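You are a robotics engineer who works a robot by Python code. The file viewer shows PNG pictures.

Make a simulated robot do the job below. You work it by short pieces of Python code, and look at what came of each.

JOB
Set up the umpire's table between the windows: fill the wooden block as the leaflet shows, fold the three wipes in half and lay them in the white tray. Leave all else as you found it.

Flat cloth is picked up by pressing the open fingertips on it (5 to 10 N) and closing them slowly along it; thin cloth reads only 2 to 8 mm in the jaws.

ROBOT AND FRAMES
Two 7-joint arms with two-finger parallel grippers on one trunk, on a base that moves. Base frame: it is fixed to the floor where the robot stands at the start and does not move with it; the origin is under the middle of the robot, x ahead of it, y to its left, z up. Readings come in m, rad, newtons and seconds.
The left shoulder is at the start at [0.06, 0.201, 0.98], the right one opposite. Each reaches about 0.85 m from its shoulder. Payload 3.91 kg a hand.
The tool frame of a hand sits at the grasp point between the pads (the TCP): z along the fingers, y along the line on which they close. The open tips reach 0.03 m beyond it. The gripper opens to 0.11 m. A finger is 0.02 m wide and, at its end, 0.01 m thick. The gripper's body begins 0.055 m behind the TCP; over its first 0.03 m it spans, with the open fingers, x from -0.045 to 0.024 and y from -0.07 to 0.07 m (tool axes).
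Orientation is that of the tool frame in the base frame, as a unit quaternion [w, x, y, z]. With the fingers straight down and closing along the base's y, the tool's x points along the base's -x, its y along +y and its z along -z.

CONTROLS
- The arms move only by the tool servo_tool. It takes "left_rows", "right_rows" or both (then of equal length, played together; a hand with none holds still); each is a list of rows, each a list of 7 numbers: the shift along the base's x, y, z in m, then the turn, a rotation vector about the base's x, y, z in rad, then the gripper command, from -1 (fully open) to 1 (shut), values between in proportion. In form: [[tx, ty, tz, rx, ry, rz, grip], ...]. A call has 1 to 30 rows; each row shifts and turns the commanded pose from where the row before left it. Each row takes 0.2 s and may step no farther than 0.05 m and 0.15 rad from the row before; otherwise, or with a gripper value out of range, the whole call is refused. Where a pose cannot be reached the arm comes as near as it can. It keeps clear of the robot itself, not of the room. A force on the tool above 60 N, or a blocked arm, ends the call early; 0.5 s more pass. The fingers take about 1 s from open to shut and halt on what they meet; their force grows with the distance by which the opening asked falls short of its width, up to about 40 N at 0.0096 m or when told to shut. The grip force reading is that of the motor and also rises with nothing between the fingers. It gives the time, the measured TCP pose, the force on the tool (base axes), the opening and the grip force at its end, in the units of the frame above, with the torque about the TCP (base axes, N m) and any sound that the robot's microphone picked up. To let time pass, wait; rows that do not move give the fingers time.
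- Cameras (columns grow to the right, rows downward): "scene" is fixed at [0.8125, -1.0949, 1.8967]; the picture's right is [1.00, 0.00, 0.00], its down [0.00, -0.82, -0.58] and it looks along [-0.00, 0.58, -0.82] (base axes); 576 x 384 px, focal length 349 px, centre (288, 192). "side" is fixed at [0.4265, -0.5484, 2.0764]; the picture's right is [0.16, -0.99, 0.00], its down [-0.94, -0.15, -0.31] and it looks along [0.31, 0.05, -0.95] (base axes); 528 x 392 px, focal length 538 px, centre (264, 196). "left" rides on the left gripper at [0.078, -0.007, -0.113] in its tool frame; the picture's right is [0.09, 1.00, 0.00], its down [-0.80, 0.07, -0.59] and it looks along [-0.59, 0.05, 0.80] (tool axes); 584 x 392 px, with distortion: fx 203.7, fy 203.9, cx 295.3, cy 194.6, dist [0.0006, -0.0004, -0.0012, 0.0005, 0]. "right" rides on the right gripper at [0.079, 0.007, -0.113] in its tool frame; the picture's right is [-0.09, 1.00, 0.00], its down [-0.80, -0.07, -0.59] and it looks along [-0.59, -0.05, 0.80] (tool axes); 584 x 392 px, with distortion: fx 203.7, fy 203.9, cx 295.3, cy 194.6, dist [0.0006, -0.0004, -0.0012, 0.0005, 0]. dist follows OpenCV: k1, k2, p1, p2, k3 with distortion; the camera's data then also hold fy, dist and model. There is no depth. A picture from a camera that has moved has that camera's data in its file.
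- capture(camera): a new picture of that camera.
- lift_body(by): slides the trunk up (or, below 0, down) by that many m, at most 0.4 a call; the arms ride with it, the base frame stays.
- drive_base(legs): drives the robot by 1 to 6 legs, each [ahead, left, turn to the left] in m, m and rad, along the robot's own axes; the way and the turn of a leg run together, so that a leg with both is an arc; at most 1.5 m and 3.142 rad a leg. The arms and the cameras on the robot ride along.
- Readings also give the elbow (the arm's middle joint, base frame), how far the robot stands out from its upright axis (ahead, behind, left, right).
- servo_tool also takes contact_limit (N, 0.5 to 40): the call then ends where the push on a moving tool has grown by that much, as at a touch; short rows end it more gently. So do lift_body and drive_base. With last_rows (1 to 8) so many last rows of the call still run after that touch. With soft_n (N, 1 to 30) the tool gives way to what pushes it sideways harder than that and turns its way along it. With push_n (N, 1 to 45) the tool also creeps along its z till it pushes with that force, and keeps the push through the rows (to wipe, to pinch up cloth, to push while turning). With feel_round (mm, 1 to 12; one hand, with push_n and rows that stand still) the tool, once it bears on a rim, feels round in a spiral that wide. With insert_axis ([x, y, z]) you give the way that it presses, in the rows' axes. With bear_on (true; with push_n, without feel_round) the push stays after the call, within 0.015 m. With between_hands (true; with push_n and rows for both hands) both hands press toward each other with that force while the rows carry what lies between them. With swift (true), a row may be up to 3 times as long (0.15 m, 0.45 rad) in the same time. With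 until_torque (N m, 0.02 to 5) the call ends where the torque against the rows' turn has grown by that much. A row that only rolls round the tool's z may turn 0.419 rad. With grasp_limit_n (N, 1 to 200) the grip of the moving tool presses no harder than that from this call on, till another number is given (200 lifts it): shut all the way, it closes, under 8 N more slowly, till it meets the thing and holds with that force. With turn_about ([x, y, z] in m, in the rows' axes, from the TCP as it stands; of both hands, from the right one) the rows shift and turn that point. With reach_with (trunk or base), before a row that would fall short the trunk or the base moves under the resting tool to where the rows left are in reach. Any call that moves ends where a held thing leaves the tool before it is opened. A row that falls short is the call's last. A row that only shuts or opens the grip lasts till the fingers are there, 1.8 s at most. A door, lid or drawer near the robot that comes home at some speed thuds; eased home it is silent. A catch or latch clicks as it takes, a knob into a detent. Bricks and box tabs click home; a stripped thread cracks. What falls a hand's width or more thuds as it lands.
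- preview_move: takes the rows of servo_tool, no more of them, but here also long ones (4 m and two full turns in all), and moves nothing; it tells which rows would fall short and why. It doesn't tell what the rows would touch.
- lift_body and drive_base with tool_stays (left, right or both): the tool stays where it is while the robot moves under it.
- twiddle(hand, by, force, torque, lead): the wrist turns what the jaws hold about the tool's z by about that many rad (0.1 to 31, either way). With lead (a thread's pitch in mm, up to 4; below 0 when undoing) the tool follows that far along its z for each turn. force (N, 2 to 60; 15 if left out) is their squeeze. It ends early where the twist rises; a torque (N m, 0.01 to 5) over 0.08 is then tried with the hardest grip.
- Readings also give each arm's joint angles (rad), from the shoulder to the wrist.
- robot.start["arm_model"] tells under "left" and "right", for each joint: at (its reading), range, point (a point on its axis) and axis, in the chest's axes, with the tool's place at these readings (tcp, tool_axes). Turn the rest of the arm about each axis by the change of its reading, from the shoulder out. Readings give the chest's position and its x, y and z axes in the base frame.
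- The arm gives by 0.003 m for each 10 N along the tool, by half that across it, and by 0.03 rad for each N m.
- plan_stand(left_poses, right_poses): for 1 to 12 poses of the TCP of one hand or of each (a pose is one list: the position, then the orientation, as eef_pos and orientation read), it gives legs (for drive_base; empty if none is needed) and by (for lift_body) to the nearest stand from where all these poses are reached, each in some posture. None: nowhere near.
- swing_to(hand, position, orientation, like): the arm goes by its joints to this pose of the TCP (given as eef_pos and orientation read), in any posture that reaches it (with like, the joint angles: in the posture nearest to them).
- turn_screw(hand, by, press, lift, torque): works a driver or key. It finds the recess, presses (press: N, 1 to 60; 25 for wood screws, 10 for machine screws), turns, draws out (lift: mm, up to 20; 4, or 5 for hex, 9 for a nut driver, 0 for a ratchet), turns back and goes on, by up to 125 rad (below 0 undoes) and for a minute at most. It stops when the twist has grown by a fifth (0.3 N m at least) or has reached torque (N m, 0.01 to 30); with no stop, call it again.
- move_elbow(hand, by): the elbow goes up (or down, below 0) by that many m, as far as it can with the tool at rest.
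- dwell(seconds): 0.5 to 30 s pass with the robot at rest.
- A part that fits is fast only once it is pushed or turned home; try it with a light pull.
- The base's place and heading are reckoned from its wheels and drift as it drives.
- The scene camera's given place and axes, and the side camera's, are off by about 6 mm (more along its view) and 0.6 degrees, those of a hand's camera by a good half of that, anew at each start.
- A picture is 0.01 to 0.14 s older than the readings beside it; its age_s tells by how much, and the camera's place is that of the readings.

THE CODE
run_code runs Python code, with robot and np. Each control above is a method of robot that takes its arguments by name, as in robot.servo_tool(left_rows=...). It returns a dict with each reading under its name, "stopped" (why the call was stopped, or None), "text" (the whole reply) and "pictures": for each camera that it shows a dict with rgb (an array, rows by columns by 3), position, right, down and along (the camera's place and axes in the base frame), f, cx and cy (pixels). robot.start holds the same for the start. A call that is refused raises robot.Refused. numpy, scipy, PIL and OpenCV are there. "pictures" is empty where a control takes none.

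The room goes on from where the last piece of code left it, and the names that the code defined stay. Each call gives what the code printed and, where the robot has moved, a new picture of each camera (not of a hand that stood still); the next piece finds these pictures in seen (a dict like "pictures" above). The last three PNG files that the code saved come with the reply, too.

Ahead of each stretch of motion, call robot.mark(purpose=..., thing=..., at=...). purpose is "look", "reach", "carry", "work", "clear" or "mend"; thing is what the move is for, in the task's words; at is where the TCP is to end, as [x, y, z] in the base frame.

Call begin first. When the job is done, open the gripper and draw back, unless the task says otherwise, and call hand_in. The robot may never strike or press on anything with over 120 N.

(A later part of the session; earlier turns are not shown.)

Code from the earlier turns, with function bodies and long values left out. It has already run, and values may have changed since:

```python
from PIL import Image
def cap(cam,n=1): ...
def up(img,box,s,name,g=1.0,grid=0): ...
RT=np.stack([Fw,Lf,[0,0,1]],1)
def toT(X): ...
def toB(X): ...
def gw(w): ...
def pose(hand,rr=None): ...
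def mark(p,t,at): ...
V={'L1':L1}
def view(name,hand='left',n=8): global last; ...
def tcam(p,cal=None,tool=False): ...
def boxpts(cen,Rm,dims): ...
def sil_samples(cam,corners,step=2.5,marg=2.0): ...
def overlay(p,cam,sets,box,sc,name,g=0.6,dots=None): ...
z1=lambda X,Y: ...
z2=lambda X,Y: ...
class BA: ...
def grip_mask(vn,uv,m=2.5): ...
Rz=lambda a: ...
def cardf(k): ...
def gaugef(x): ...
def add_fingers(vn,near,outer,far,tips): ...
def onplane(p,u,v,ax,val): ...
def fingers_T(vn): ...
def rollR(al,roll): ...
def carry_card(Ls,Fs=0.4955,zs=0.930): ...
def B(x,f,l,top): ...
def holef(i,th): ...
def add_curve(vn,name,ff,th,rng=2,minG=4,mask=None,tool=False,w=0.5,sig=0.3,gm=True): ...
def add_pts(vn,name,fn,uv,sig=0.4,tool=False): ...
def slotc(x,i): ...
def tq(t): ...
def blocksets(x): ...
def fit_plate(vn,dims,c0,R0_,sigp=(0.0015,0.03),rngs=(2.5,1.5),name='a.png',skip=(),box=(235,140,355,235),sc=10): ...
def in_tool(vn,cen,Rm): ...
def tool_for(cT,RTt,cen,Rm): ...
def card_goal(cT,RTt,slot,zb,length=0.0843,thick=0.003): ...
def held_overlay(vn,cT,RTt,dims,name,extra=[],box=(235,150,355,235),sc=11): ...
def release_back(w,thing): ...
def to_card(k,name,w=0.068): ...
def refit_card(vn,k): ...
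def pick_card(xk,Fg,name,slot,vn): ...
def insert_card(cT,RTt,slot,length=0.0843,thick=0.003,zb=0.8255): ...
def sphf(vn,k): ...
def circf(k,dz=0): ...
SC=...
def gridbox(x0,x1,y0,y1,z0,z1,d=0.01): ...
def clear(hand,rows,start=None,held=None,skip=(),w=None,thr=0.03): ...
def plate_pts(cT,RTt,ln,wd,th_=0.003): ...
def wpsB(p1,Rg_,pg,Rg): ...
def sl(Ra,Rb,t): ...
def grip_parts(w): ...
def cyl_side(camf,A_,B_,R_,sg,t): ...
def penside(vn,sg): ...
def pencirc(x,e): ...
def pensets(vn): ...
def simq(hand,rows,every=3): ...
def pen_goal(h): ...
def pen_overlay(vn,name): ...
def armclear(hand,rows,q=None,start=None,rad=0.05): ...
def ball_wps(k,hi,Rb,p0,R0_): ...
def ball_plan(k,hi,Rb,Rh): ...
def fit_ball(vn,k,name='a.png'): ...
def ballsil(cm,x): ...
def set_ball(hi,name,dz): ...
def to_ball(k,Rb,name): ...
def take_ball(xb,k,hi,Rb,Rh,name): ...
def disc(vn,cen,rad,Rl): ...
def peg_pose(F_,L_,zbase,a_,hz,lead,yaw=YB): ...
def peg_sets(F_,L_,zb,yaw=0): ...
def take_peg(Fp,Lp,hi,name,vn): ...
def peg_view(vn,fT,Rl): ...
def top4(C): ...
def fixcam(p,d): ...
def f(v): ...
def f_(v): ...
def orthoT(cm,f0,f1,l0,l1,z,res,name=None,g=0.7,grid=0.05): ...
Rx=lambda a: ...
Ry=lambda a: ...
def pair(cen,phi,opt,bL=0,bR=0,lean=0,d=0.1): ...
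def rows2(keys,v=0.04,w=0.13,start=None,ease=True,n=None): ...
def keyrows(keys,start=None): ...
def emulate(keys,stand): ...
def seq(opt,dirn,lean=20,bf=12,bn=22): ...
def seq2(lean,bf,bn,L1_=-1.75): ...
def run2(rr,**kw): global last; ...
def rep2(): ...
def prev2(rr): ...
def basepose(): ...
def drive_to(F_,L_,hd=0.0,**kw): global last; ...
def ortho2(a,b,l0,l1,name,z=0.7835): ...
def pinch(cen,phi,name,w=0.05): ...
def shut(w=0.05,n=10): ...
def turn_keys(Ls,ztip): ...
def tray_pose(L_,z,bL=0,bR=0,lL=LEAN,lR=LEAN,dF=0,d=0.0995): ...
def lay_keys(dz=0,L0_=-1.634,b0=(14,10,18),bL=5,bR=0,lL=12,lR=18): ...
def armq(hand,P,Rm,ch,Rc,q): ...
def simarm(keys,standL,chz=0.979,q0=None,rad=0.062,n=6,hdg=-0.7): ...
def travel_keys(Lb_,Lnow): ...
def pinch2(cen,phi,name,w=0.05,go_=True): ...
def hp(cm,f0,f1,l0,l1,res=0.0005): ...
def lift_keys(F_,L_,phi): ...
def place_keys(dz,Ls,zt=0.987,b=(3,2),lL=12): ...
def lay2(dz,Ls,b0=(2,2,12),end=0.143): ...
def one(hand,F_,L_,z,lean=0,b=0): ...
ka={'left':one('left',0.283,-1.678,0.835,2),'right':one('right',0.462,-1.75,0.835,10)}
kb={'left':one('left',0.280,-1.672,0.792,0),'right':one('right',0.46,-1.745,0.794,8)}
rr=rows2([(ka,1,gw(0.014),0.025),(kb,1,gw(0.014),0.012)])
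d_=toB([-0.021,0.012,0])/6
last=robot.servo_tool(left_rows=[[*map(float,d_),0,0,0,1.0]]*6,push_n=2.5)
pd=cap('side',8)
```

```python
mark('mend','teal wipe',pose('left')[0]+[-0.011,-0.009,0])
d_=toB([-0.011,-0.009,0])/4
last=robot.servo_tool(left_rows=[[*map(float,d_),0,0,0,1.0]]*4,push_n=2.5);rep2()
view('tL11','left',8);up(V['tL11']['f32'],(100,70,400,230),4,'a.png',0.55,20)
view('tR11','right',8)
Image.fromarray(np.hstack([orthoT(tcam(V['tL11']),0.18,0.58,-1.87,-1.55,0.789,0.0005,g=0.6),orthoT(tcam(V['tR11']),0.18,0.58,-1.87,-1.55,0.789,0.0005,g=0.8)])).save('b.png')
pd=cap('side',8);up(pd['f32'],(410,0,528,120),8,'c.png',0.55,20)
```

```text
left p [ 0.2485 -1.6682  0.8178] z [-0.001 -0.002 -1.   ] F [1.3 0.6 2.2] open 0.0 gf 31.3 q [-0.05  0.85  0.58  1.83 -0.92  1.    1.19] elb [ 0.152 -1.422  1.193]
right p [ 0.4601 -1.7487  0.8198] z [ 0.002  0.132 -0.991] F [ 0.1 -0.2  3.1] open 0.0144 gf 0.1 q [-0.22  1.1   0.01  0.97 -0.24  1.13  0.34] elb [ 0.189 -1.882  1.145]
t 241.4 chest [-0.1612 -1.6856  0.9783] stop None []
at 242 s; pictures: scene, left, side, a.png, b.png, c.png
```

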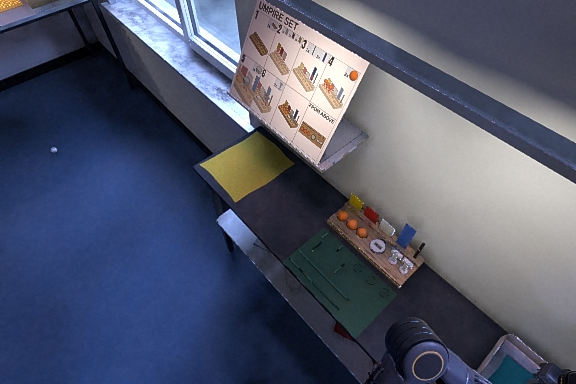

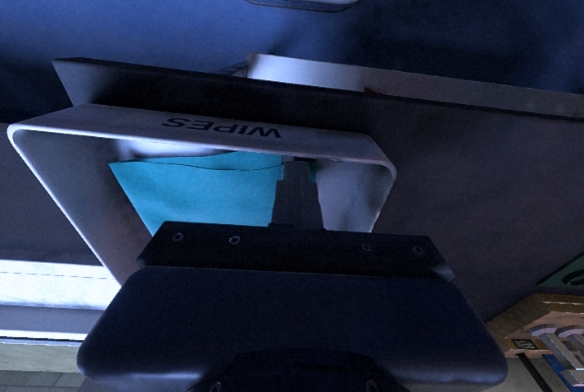

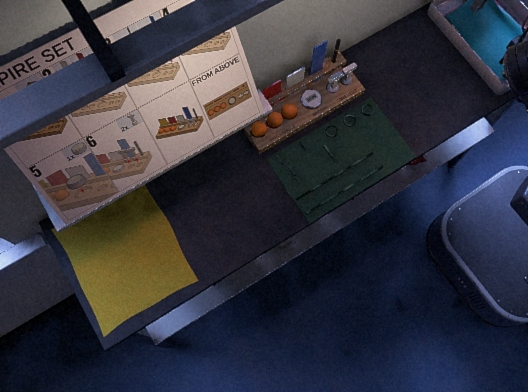

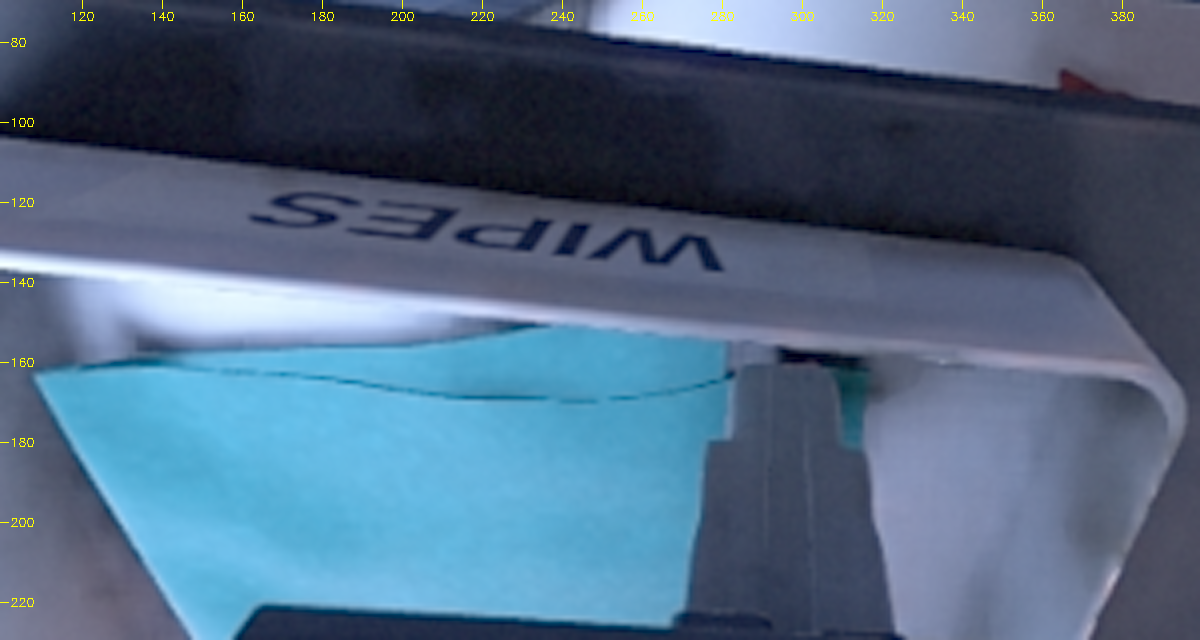

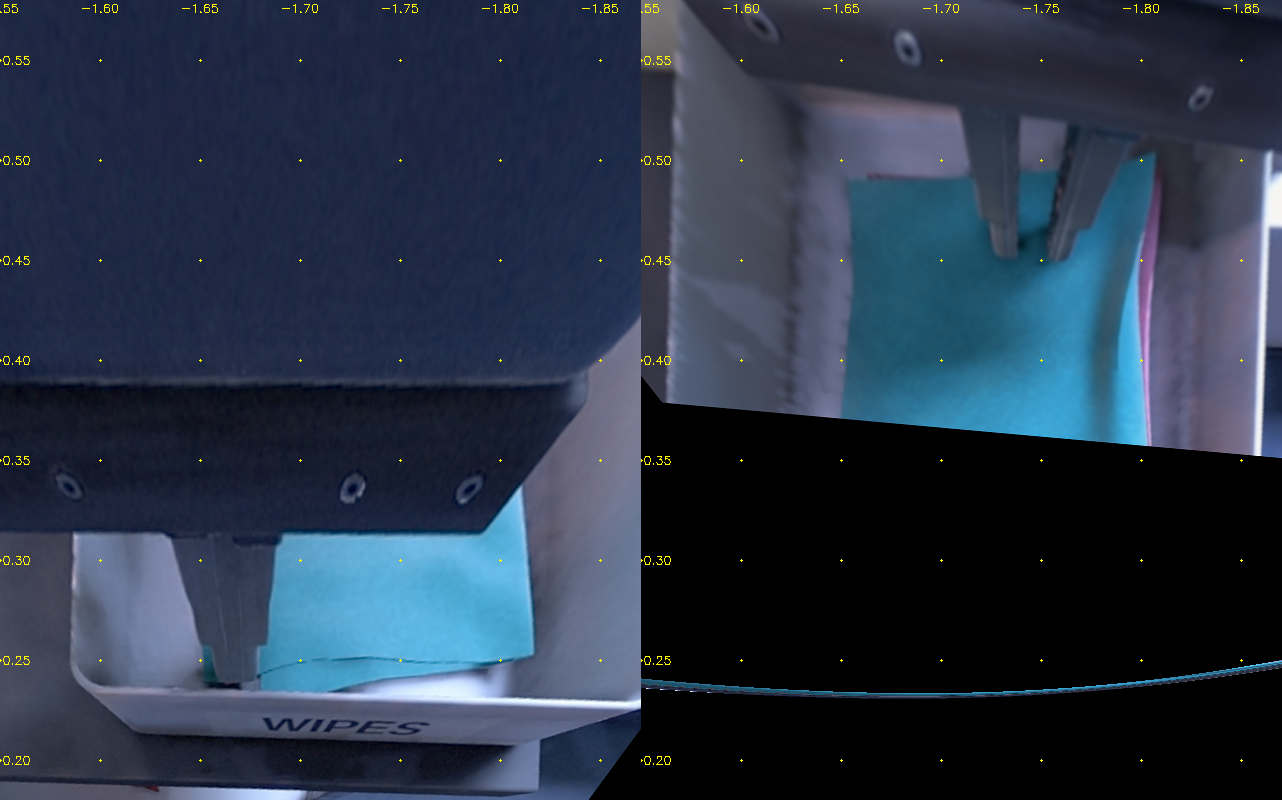

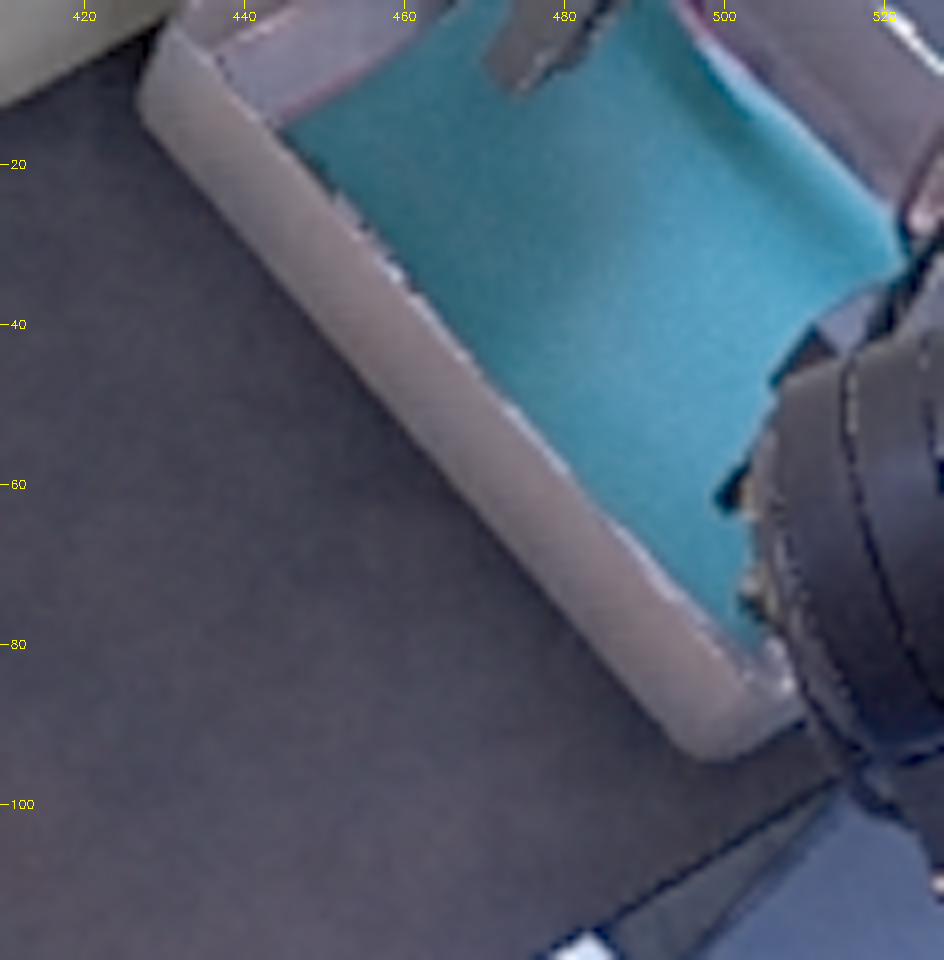

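```python
k0={'left':one('left',0.252,-1.670,0.825,0),'right':one('right',0.46,-1.745,0.828,8)}
k1={'left':one('left',0.262,-1.672,0.865,3),'right':one('right',0.458,-1.735,0.868,10)}
ks=[(k0,1,gw(0.014),0.015),(k1,gw(0.015),gw(0.02),0.025),(pair([0.36,-1.685,0.895],62,2,1,0,12),gw(0.035),gw(0.035)),(pair([0.345,-1.65,0.915],30,2,0,0,15),gw(0.05),gw(0.05)),(pair([0.332,-1.617,0.93],-1.5,2,0,0,16),gw(0.05),gw(0.05))]
rr=rows2(ks,v=0.035,w=0.12);t_=prev2(rr);print(len(rr['left']),t_)
for hd in rr: clear(hd,rr[hd],skip=('table',),thr=0.04)
if 'every row' in t_:
    mark('clear','teal wipe',ks[-1][0]['left'][0]);run2(rr)
    view('tR12','right',8);up(V['tR12']['f32'],(110,0,450,240),3,'a.png',0.9,20)
    orthoT(tcam(V['tR12']),0.18,0.58,-1.87,-1.55,0.790,0.0005,'b.png',g=0.9)
    pd=cap('side',8);up(pd['f32'],(410,0,528,120),8,'c.png',0.55,20)
```

```text
19 every row is in reach
19 rows; fing-trayF 22mm@0, fing-trayL 33mm@0
19 rows; wrist-wall 34mm@0, body-trayR 39mm@0
left p [ 0.3254 -1.5174  0.9575] z [ 0.273 -0.006 -0.962] F [ 0.5 -0.4  0.4] open 0.0502 gf 0.1 q [ 0.48  0.5   0.96  1.78 -0.95  1.12 -0.78] elb [ 0.043 -1.313  1.232]
right p [ 0.3206 -1.7167  0.958 ] z [ 0.279 -0.005 -0.96 ] F [0.8 0.4 0.7] open 0.0503 gf 0.0 q [-0.92  0.6  -0.52  1.65 -0.21  0.87  2.16] elb [ 0.011 -1.842  1.294]
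t 246.6 chest [-0.1616 -1.685   0.9791] stop None []
at 247 s; pictures: scene, right, left, side, a.png, b.png, c.png
```

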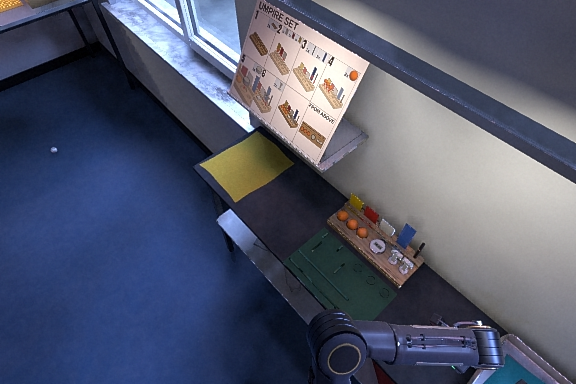

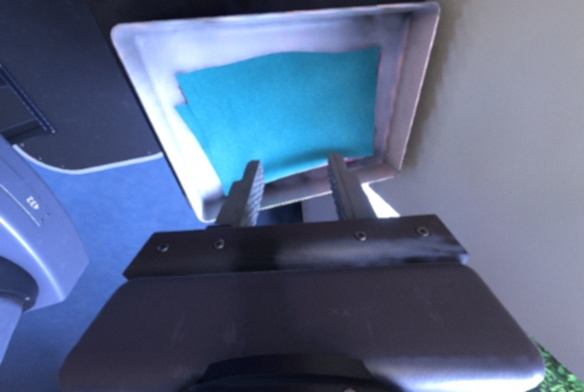

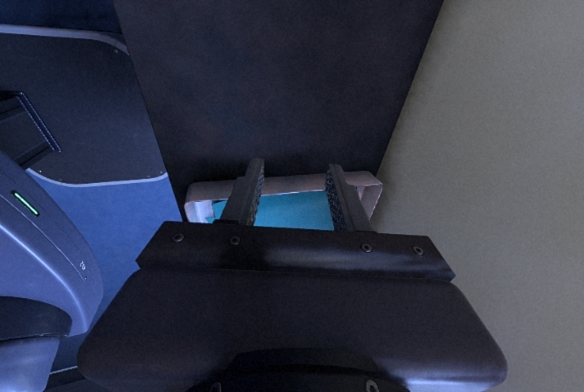

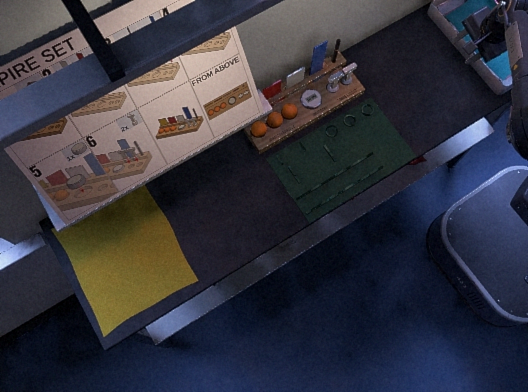

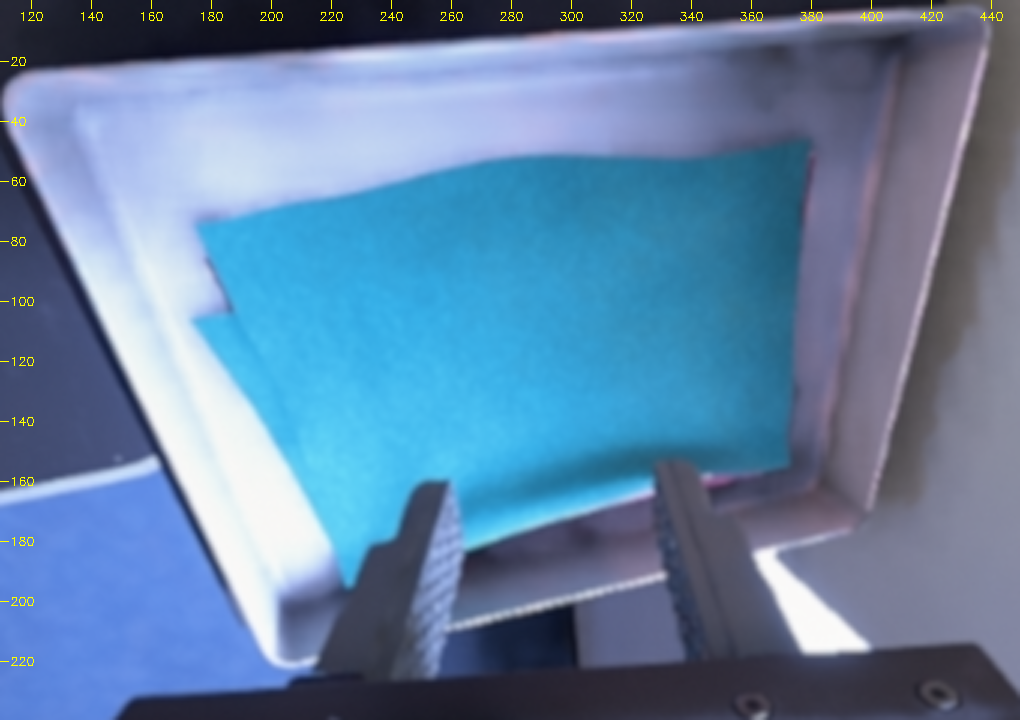

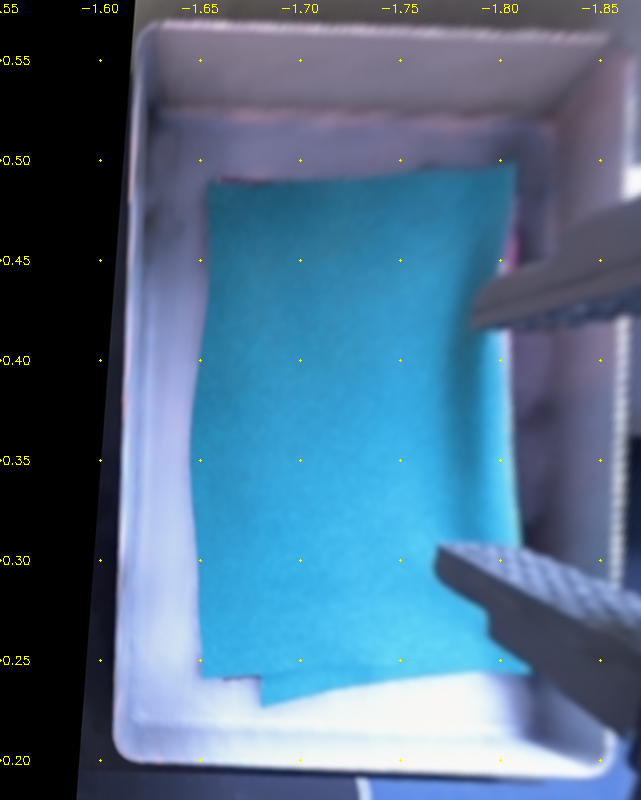

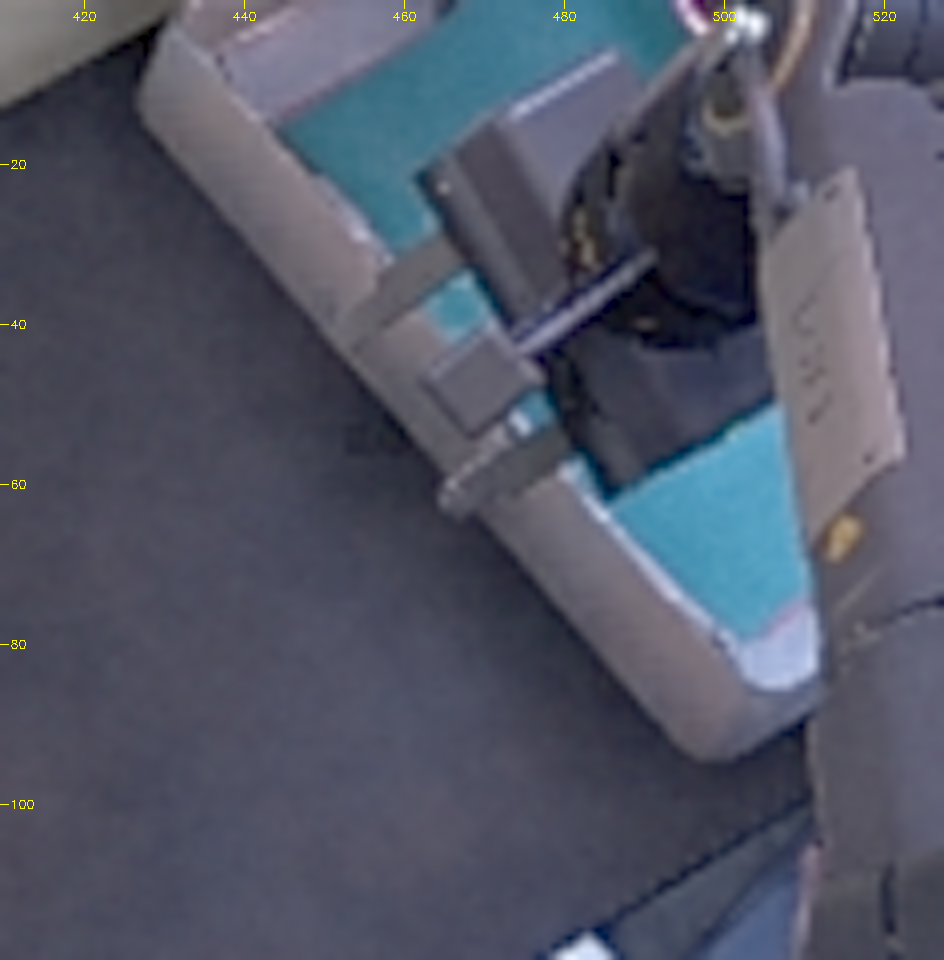

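```python
mark('reach','yellow wipe',[0.39,-0.468,0.811])
drive_to(-0.168,-0.627,-0.7)
view('yL0','left');view('yR0','right')
ch=toT(last['chest position']);Rc=RT.T@np.array(last['chest axes']).T
wF=[]
for hd in('left','right'):
    q,e,pts=armq(hd,*pose(hd),ch,Rc,np.array(last[hd+'_joint angles']));wF.append(pts[5][0])
print(wF)
if not last['stopped'] and max(wF)<0.285:
    last=robot.lift_body(by=-0.10);rep2()
    view('yL1','left');view('yR1','right')
    ortho2('yL0','yR0',-0.73,-0.39,'a.png');ortho2('yL1','yR1',-0.73,-0.39,'b.png')
```

```text
leg [-0.015759349104000443, 1.0561080054923002, -0.004396323690302184]
left p [ 0.3262 -0.489   0.958 ] z [ 0.274 -0.013 -0.962] F [ 0.4 -0.5  0.3] open 0.0502 gf 0.0 q [ 0.48  0.5   0.96  1.78 -0.95  1.12 -0.79] elb [ 0.049 -0.277  1.232]
right p [ 0.3164 -0.6882  0.958 ] z [ 0.278 -0.011 -0.961] F [0.8 0.1 0.8] open 0.0503 gf 0.2 q [-0.92  0.6  -0.52  1.65 -0.21  0.87  2.16] elb [ 0.004 -0.806  1.294]
t 252.1 chest [-0.165  -0.6448  0.9791] stop None []
base [-0.1681 -0.6478  0.    ] -1.8232079154862837
[np.float64(0.2699392712736882), np.float64(0.2593768072642535)]
left p [ 0.3264 -0.4888  0.8588] z [ 0.274 -0.013 -0.962] F [ 0.2 -0.7 -0.1] open 0.0502 gf 0.0 q [ 0.48  0.5   0.96  1.77 -0.95  1.12 -0.79] elb [ 0.049 -0.277  1.132]
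right p [ 0.3162 -0.6886  0.8582] z [ 0.278 -0.011 -0.961] F [0.7 0.2 0.6] open 0.0503 gf 0.1 q [-0.92  0.6  -0.52  1.65 -0.21  0.87  2.15] elb [ 0.004 -0.806  1.194]
t 253.9 chest [-0.1653 -0.6448  0.8797] stop None []
at 254 s; pictures: scene, right, left, side, a.png, b.png
```

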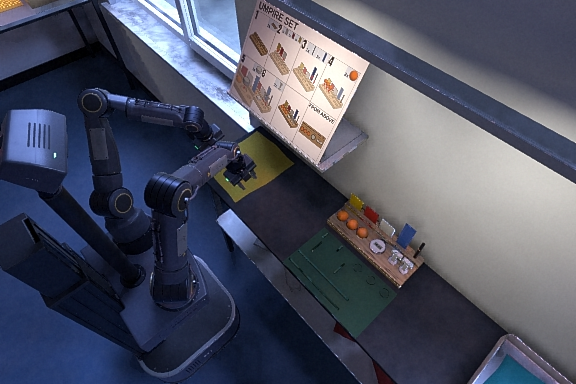

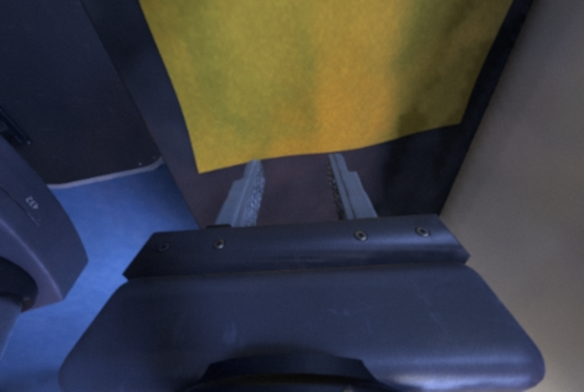

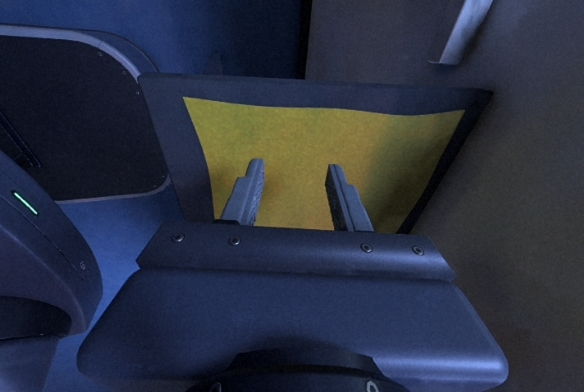

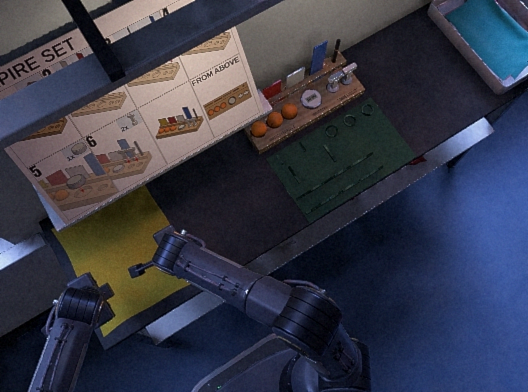

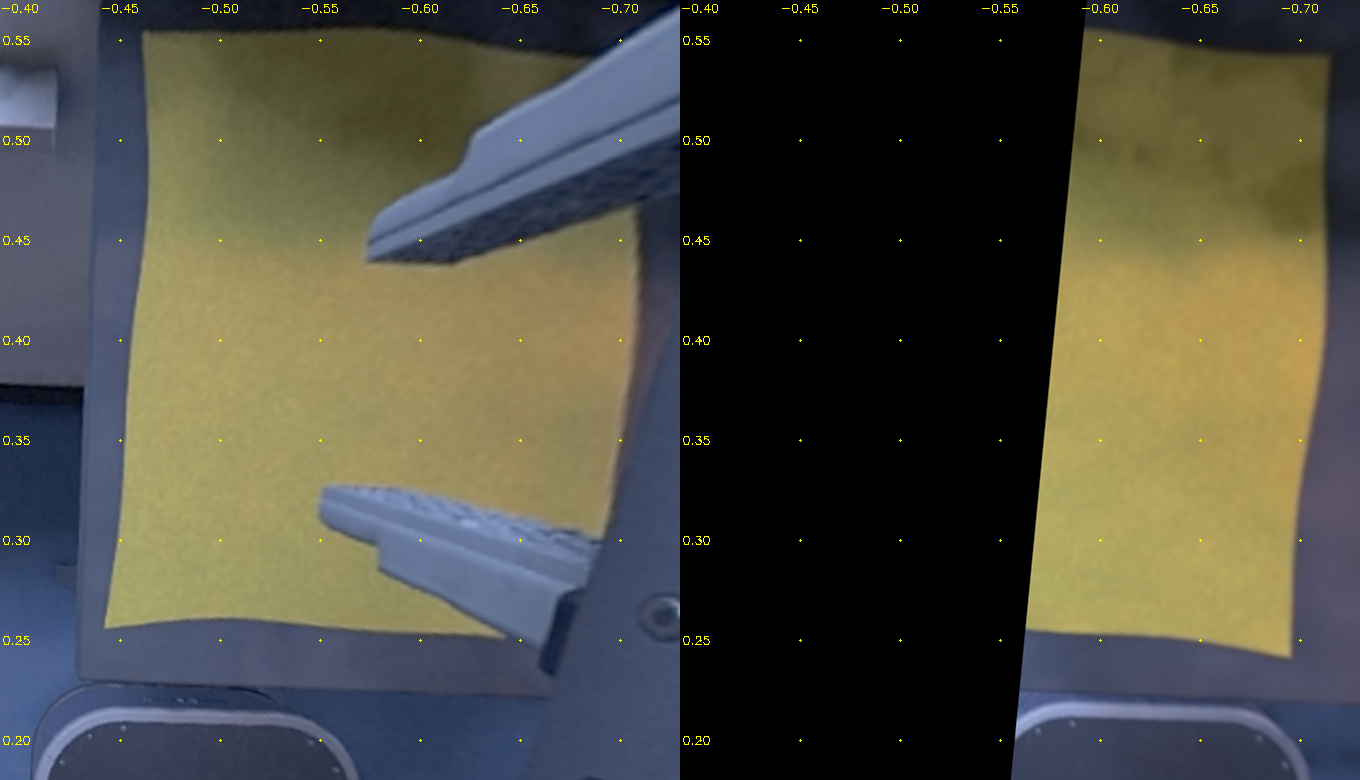

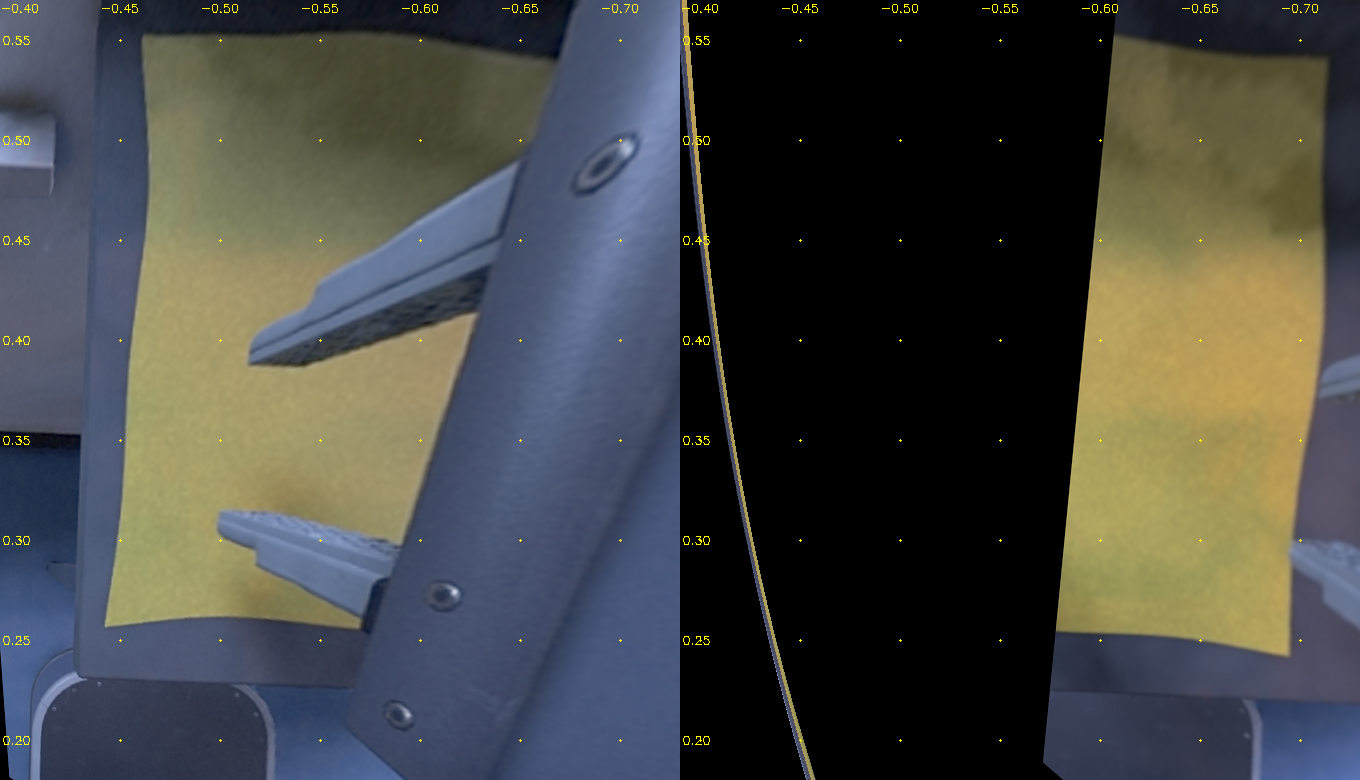

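```python
SC['shelf']=(0.378,0.58,-0.995,-0.53,1.12,1.6)
def pinch3(cen,phi,name,w=0.05,pn=8.5):
    F_,L_=cen;k=pair([F_,L_,0.7895],phi,2)
    rr=rows2([(pair([F_-0.028,L_,0.820],phi,2,0,0,13),gw(w),gw(w),0.03),(pair([F_-0.005,L_,0.804],phi,2,0,0,5),gw(w),gw(w),0.02),(k,gw(w),gw(w),0.012)],w=0.09)
    t_=prev2(rr);print(t_)
    for hd in rr: clear(hd,rr[hd],skip=('table',),thr=0.05);armclear(hd,rr[hd])
    if 'every row' not in t_: return
    mark('reach',name,k['left'][0]-[0,0,0.005]);run2(rr)
    if last['stopped']: return
    mark('work',name,k['left'][0]-[0,0,0.005])
    z=[[0,0,0,0,0,0,gw(w)]]*5
    run2({'left':z,'right':z},push_n=pn,grasp_limit_n=200)
pinch3([0.399,-0.5835],-3.6,'yellow wipe')
view('yL2','left');view('yR2','right');ortho2('yL2','yR2',-0.73,-0.39,'a.png')
```

```text
every row is in reach
6 rows; wrist-shelf 33mm@2
forearm-shelf (np.float64(0.04437406381833965), 2) ik err 0.0 q end [ 0.3   0.87  0.83  1.25 -0.94  1.47 -1.02]
6 rows; wrist-shelf 21mm@3
forearm-shelf (np.float64(0.0307902675169808), 3) ik err 0.0 q end [-0.61  0.93 -0.39  1.12 -0.02  1.25  1.96]
left p [ 0.405  -0.4845  0.8184] z [-0.004  0.    -1.   ] F [ 0.2 -0.6  0.3] open 0.0502 gf 0.0 q [ 0.3   0.86  0.82  1.26 -0.92  1.46 -1.02] elb [ 0.149 -0.308  1.061]
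right p [ 0.3931 -0.6828  0.819 ] z [ 0.003 -0.003 -1.   ] F [0.3 0.3 0.1] open 0.0503 gf 0.1 q [-0.62  0.93 -0.39  1.13 -0.02  1.24  1.96] elb [ 0.11  -0.778  1.124]
t 255.5 chest [-0.1645 -0.6448  0.8797] stop None []
left p [ 0.4049 -0.4846  0.8111] z [ 0.002  0.001 -1.   ] F [ 1.2 -1.1 11.5] open 0.05 gf 0.1 q [ 0.3   0.87  0.81  1.27 -0.93  1.44 -1.02] elb [ 0.151 -0.307  1.059]
right p [ 0.3928 -0.6829  0.8115] z [ 0.001 -0.002 -1.   ] F [ 0.2 -0.2  8.8] open 0.0503 gf 0.1 q [-0.61  0.94 -0.39  1.14 -0.02  1.23  1.96] elb [ 0.112 -0.777  1.122]
t 256.7 chest [-0.1655 -0.645   0.88  ] stop None []
at 257 s; pictures: scene, right, left, side, a.png
```

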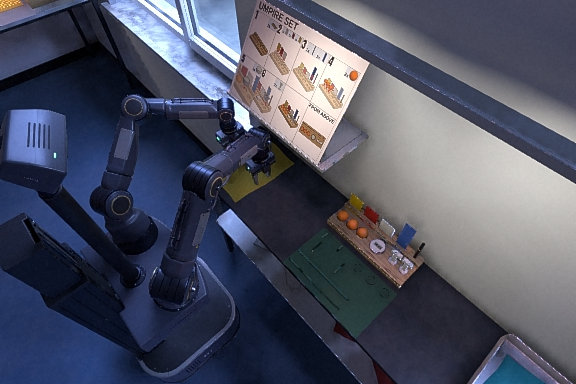

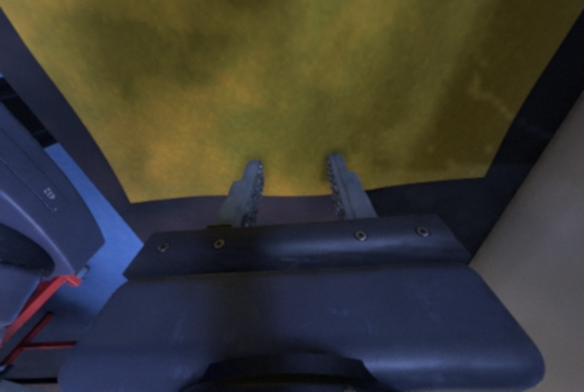

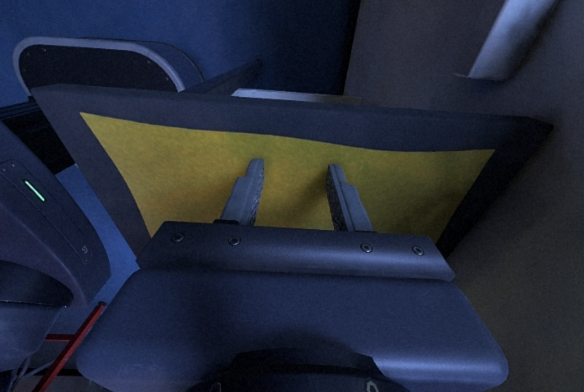

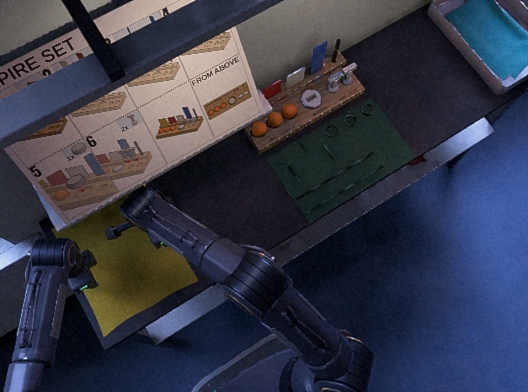

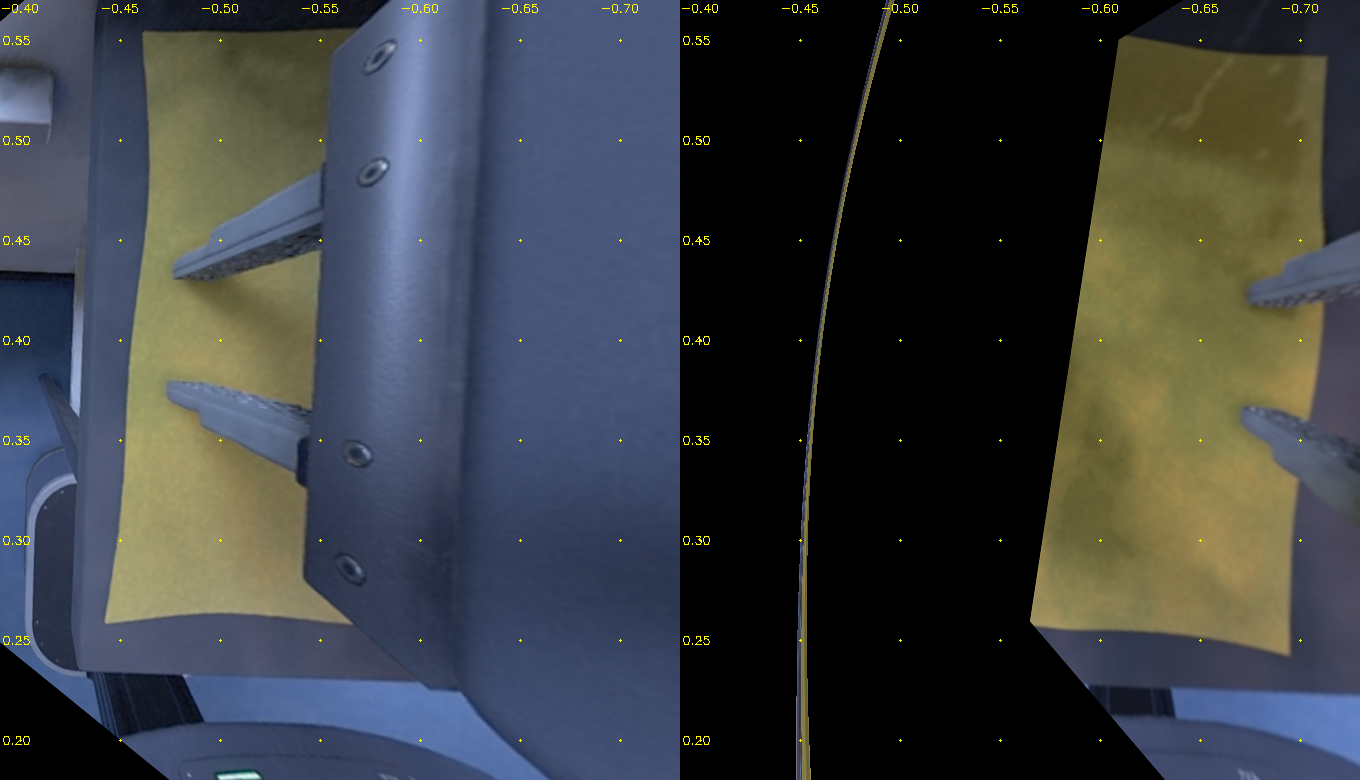

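```python
T_={hd:[] for hd in('left','right')};F__={hd:[] for hd in T_}
for i in range(8):
    r_=robot.capture(camera='left')
    if 'left_torque' in r_:
        for hd in T_: T_[hd].append(toT(r_[hd+'_torque']));F__[hd].append(toT(r_[hd+'_force']))
for hd in T_: print(hd,'torque',np.mean(T_[hd],0).round(3),np.std(T_[hd],0).round(3),'force',np.mean(F__[hd],0).round(2))
```

```text
numpy/_core/fromnumeric.py:3860: RuntimeWarning: Mean of empty slice.
  return _methods._mean(a, axis=axis, dtype=dtype,
numpy/_core/_methods.py:144: RuntimeWarning: invalid value encountered in scalar divide
  ret = ret.dtype.type(ret / rcount)
numpy/_core/_methods.py:222: RuntimeWarning: Degrees of freedom <= 0 for slice
  ret = _var(a, axis=axis, dtype=dtype, out=out, ddof=ddof,
numpy/_core/_methods.py:180: RuntimeWarning: invalid value encountered in divide
  arrmean = um.true_divide(arrmean, div, out=arrmean,
numpy/_core/_methods.py:214: RuntimeWarning: invalid value encountered in scalar divide
  ret = ret.dtype.type(ret / rcount)
left torque nan nan force nan
right torque nan nan force nan
at 257 s; pictures: none, as the robot has not moved
```

```python
for hd in('left','right'): print(hd,toT(last[hd+'_torque']).round(3),toT(last[hd+'_force']).round(2),pose(hd)[1].round(4))
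```

```text
left [0.166 0.067 0.01 ] [ 1.2  -1.06 11.5 ] [[ 0.0612  0.9981  0.0018]
 [ 0.9981 -0.0612  0.0008]
 [ 0.0009  0.0018 -1.    ]]
right [-0.049  0.202  0.01 ] [ 0.23 -0.2   8.8 ] [[ 0.063   0.998   0.0008]
 [ 0.998  -0.063  -0.0018]
 [-0.0018  0.0009 -1.    ]]
at 257 s; pictures: none, as the robot has not moved
```

```python
def lev(thL,thR,pn=8):
    rl=[[0,0,0,*map(float,toB(thL)),gw(0.05)]]+[[0,0,0,0,0,0,gw(0.05)]]*2
    r_=[[0,0,0,*map(float,toB(thR)),gw(0.05)]]+[[0,0,0,0,0,0,gw(0.05)]]*2
    run2({'left':rl,'right':r_},push_n=pn)
    for hd in('left','right'): print(hd,toT(last[hd+'_torque']).round(3),toT(last[hd+'_force']).round(2))
mark('work','yellow wipe',pose('left')[0])
lev([0.002,0.001,0],[0,0.005,0])
```

```text
left p [ 0.4049 -0.4846  0.8111] z [ 0.002  0.001 -1.   ] F [ 0.9 -1.1  9. ] open 0.05 gf 0.2 q [ 0.3   0.87  0.81  1.27 -0.93  1.44 -1.02] elb [ 0.15  -0.306  1.059]
right p [ 0.3929 -0.6829  0.8115] z [-0.    -0.004 -1.   ] F [-0.2 -0.2  6.8] open 0.0503 gf 0.1 q [-0.61  0.94 -0.39  1.13 -0.02  1.23  1.96] elb [ 0.113 -0.776  1.121]
t 257.6 chest [-0.1653 -0.6449  0.8797] stop None []
left [0.147 0.031 0.02 ] [ 0.92 -1.07  9.  ]
right [-0.055  0.089  0.   ] [-0.2  -0.23  6.8 ]
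at 258 s; pictures: scene, side
```

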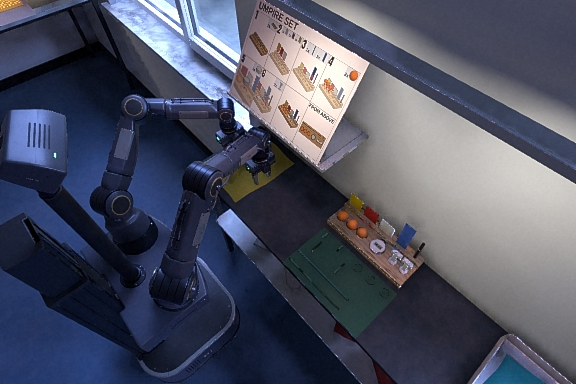

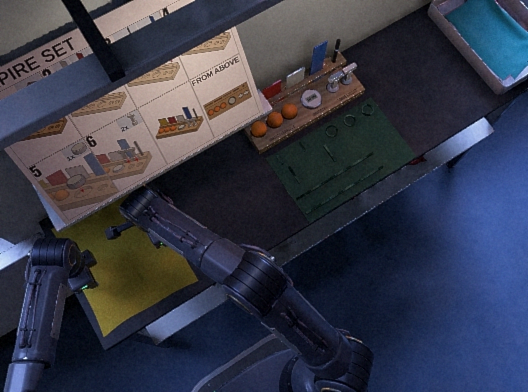

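```python
zz=[[0,0,0,0,0,0,float(g)] for g in np.linspace(gw(0.05),1,11)[1:]]+[[0,0,0,0,0,0,1.0]]*3
run2({'left':[[0,0,0,0,0,0,gw(0.05)]]+zz,'right':[[0,0,0,*map(float,toB([0,0.0025,0])),gw(0.05)]]+zz},push_n=8)
view('yL3','left');view('yR3','right');ortho2('yL3','yR3',-0.73,-0.39,'a.png')
pd=cap('side',8);up(pd['f32'],(40,170,220,350),5,'b.png',0.6,20)
```

```text
left p [ 0.4049 -0.4844  0.8111] z [ 0.004  0.006 -1.   ] F [ 1.8 -1.7  6.1] open 0.0022 gf 39.1 q [ 0.3   0.87  0.8   1.27 -0.93  1.43 -1.02] elb [ 0.15  -0.308  1.06 ]
right p [ 0.393  -0.6823  0.8115] z [-0.007  0.001 -1.   ] F [1.1 0.9 9.1] open 0.0022 gf 40.4 q [-0.61  0.94 -0.39  1.13 -0.01  1.24  1.96] elb [ 0.113 -0.778  1.121]
t 263.1 chest [-0.1652 -0.6449  0.8797] stop None []
at 263 s; pictures: scene, right, left, side, a.png, b.png
```

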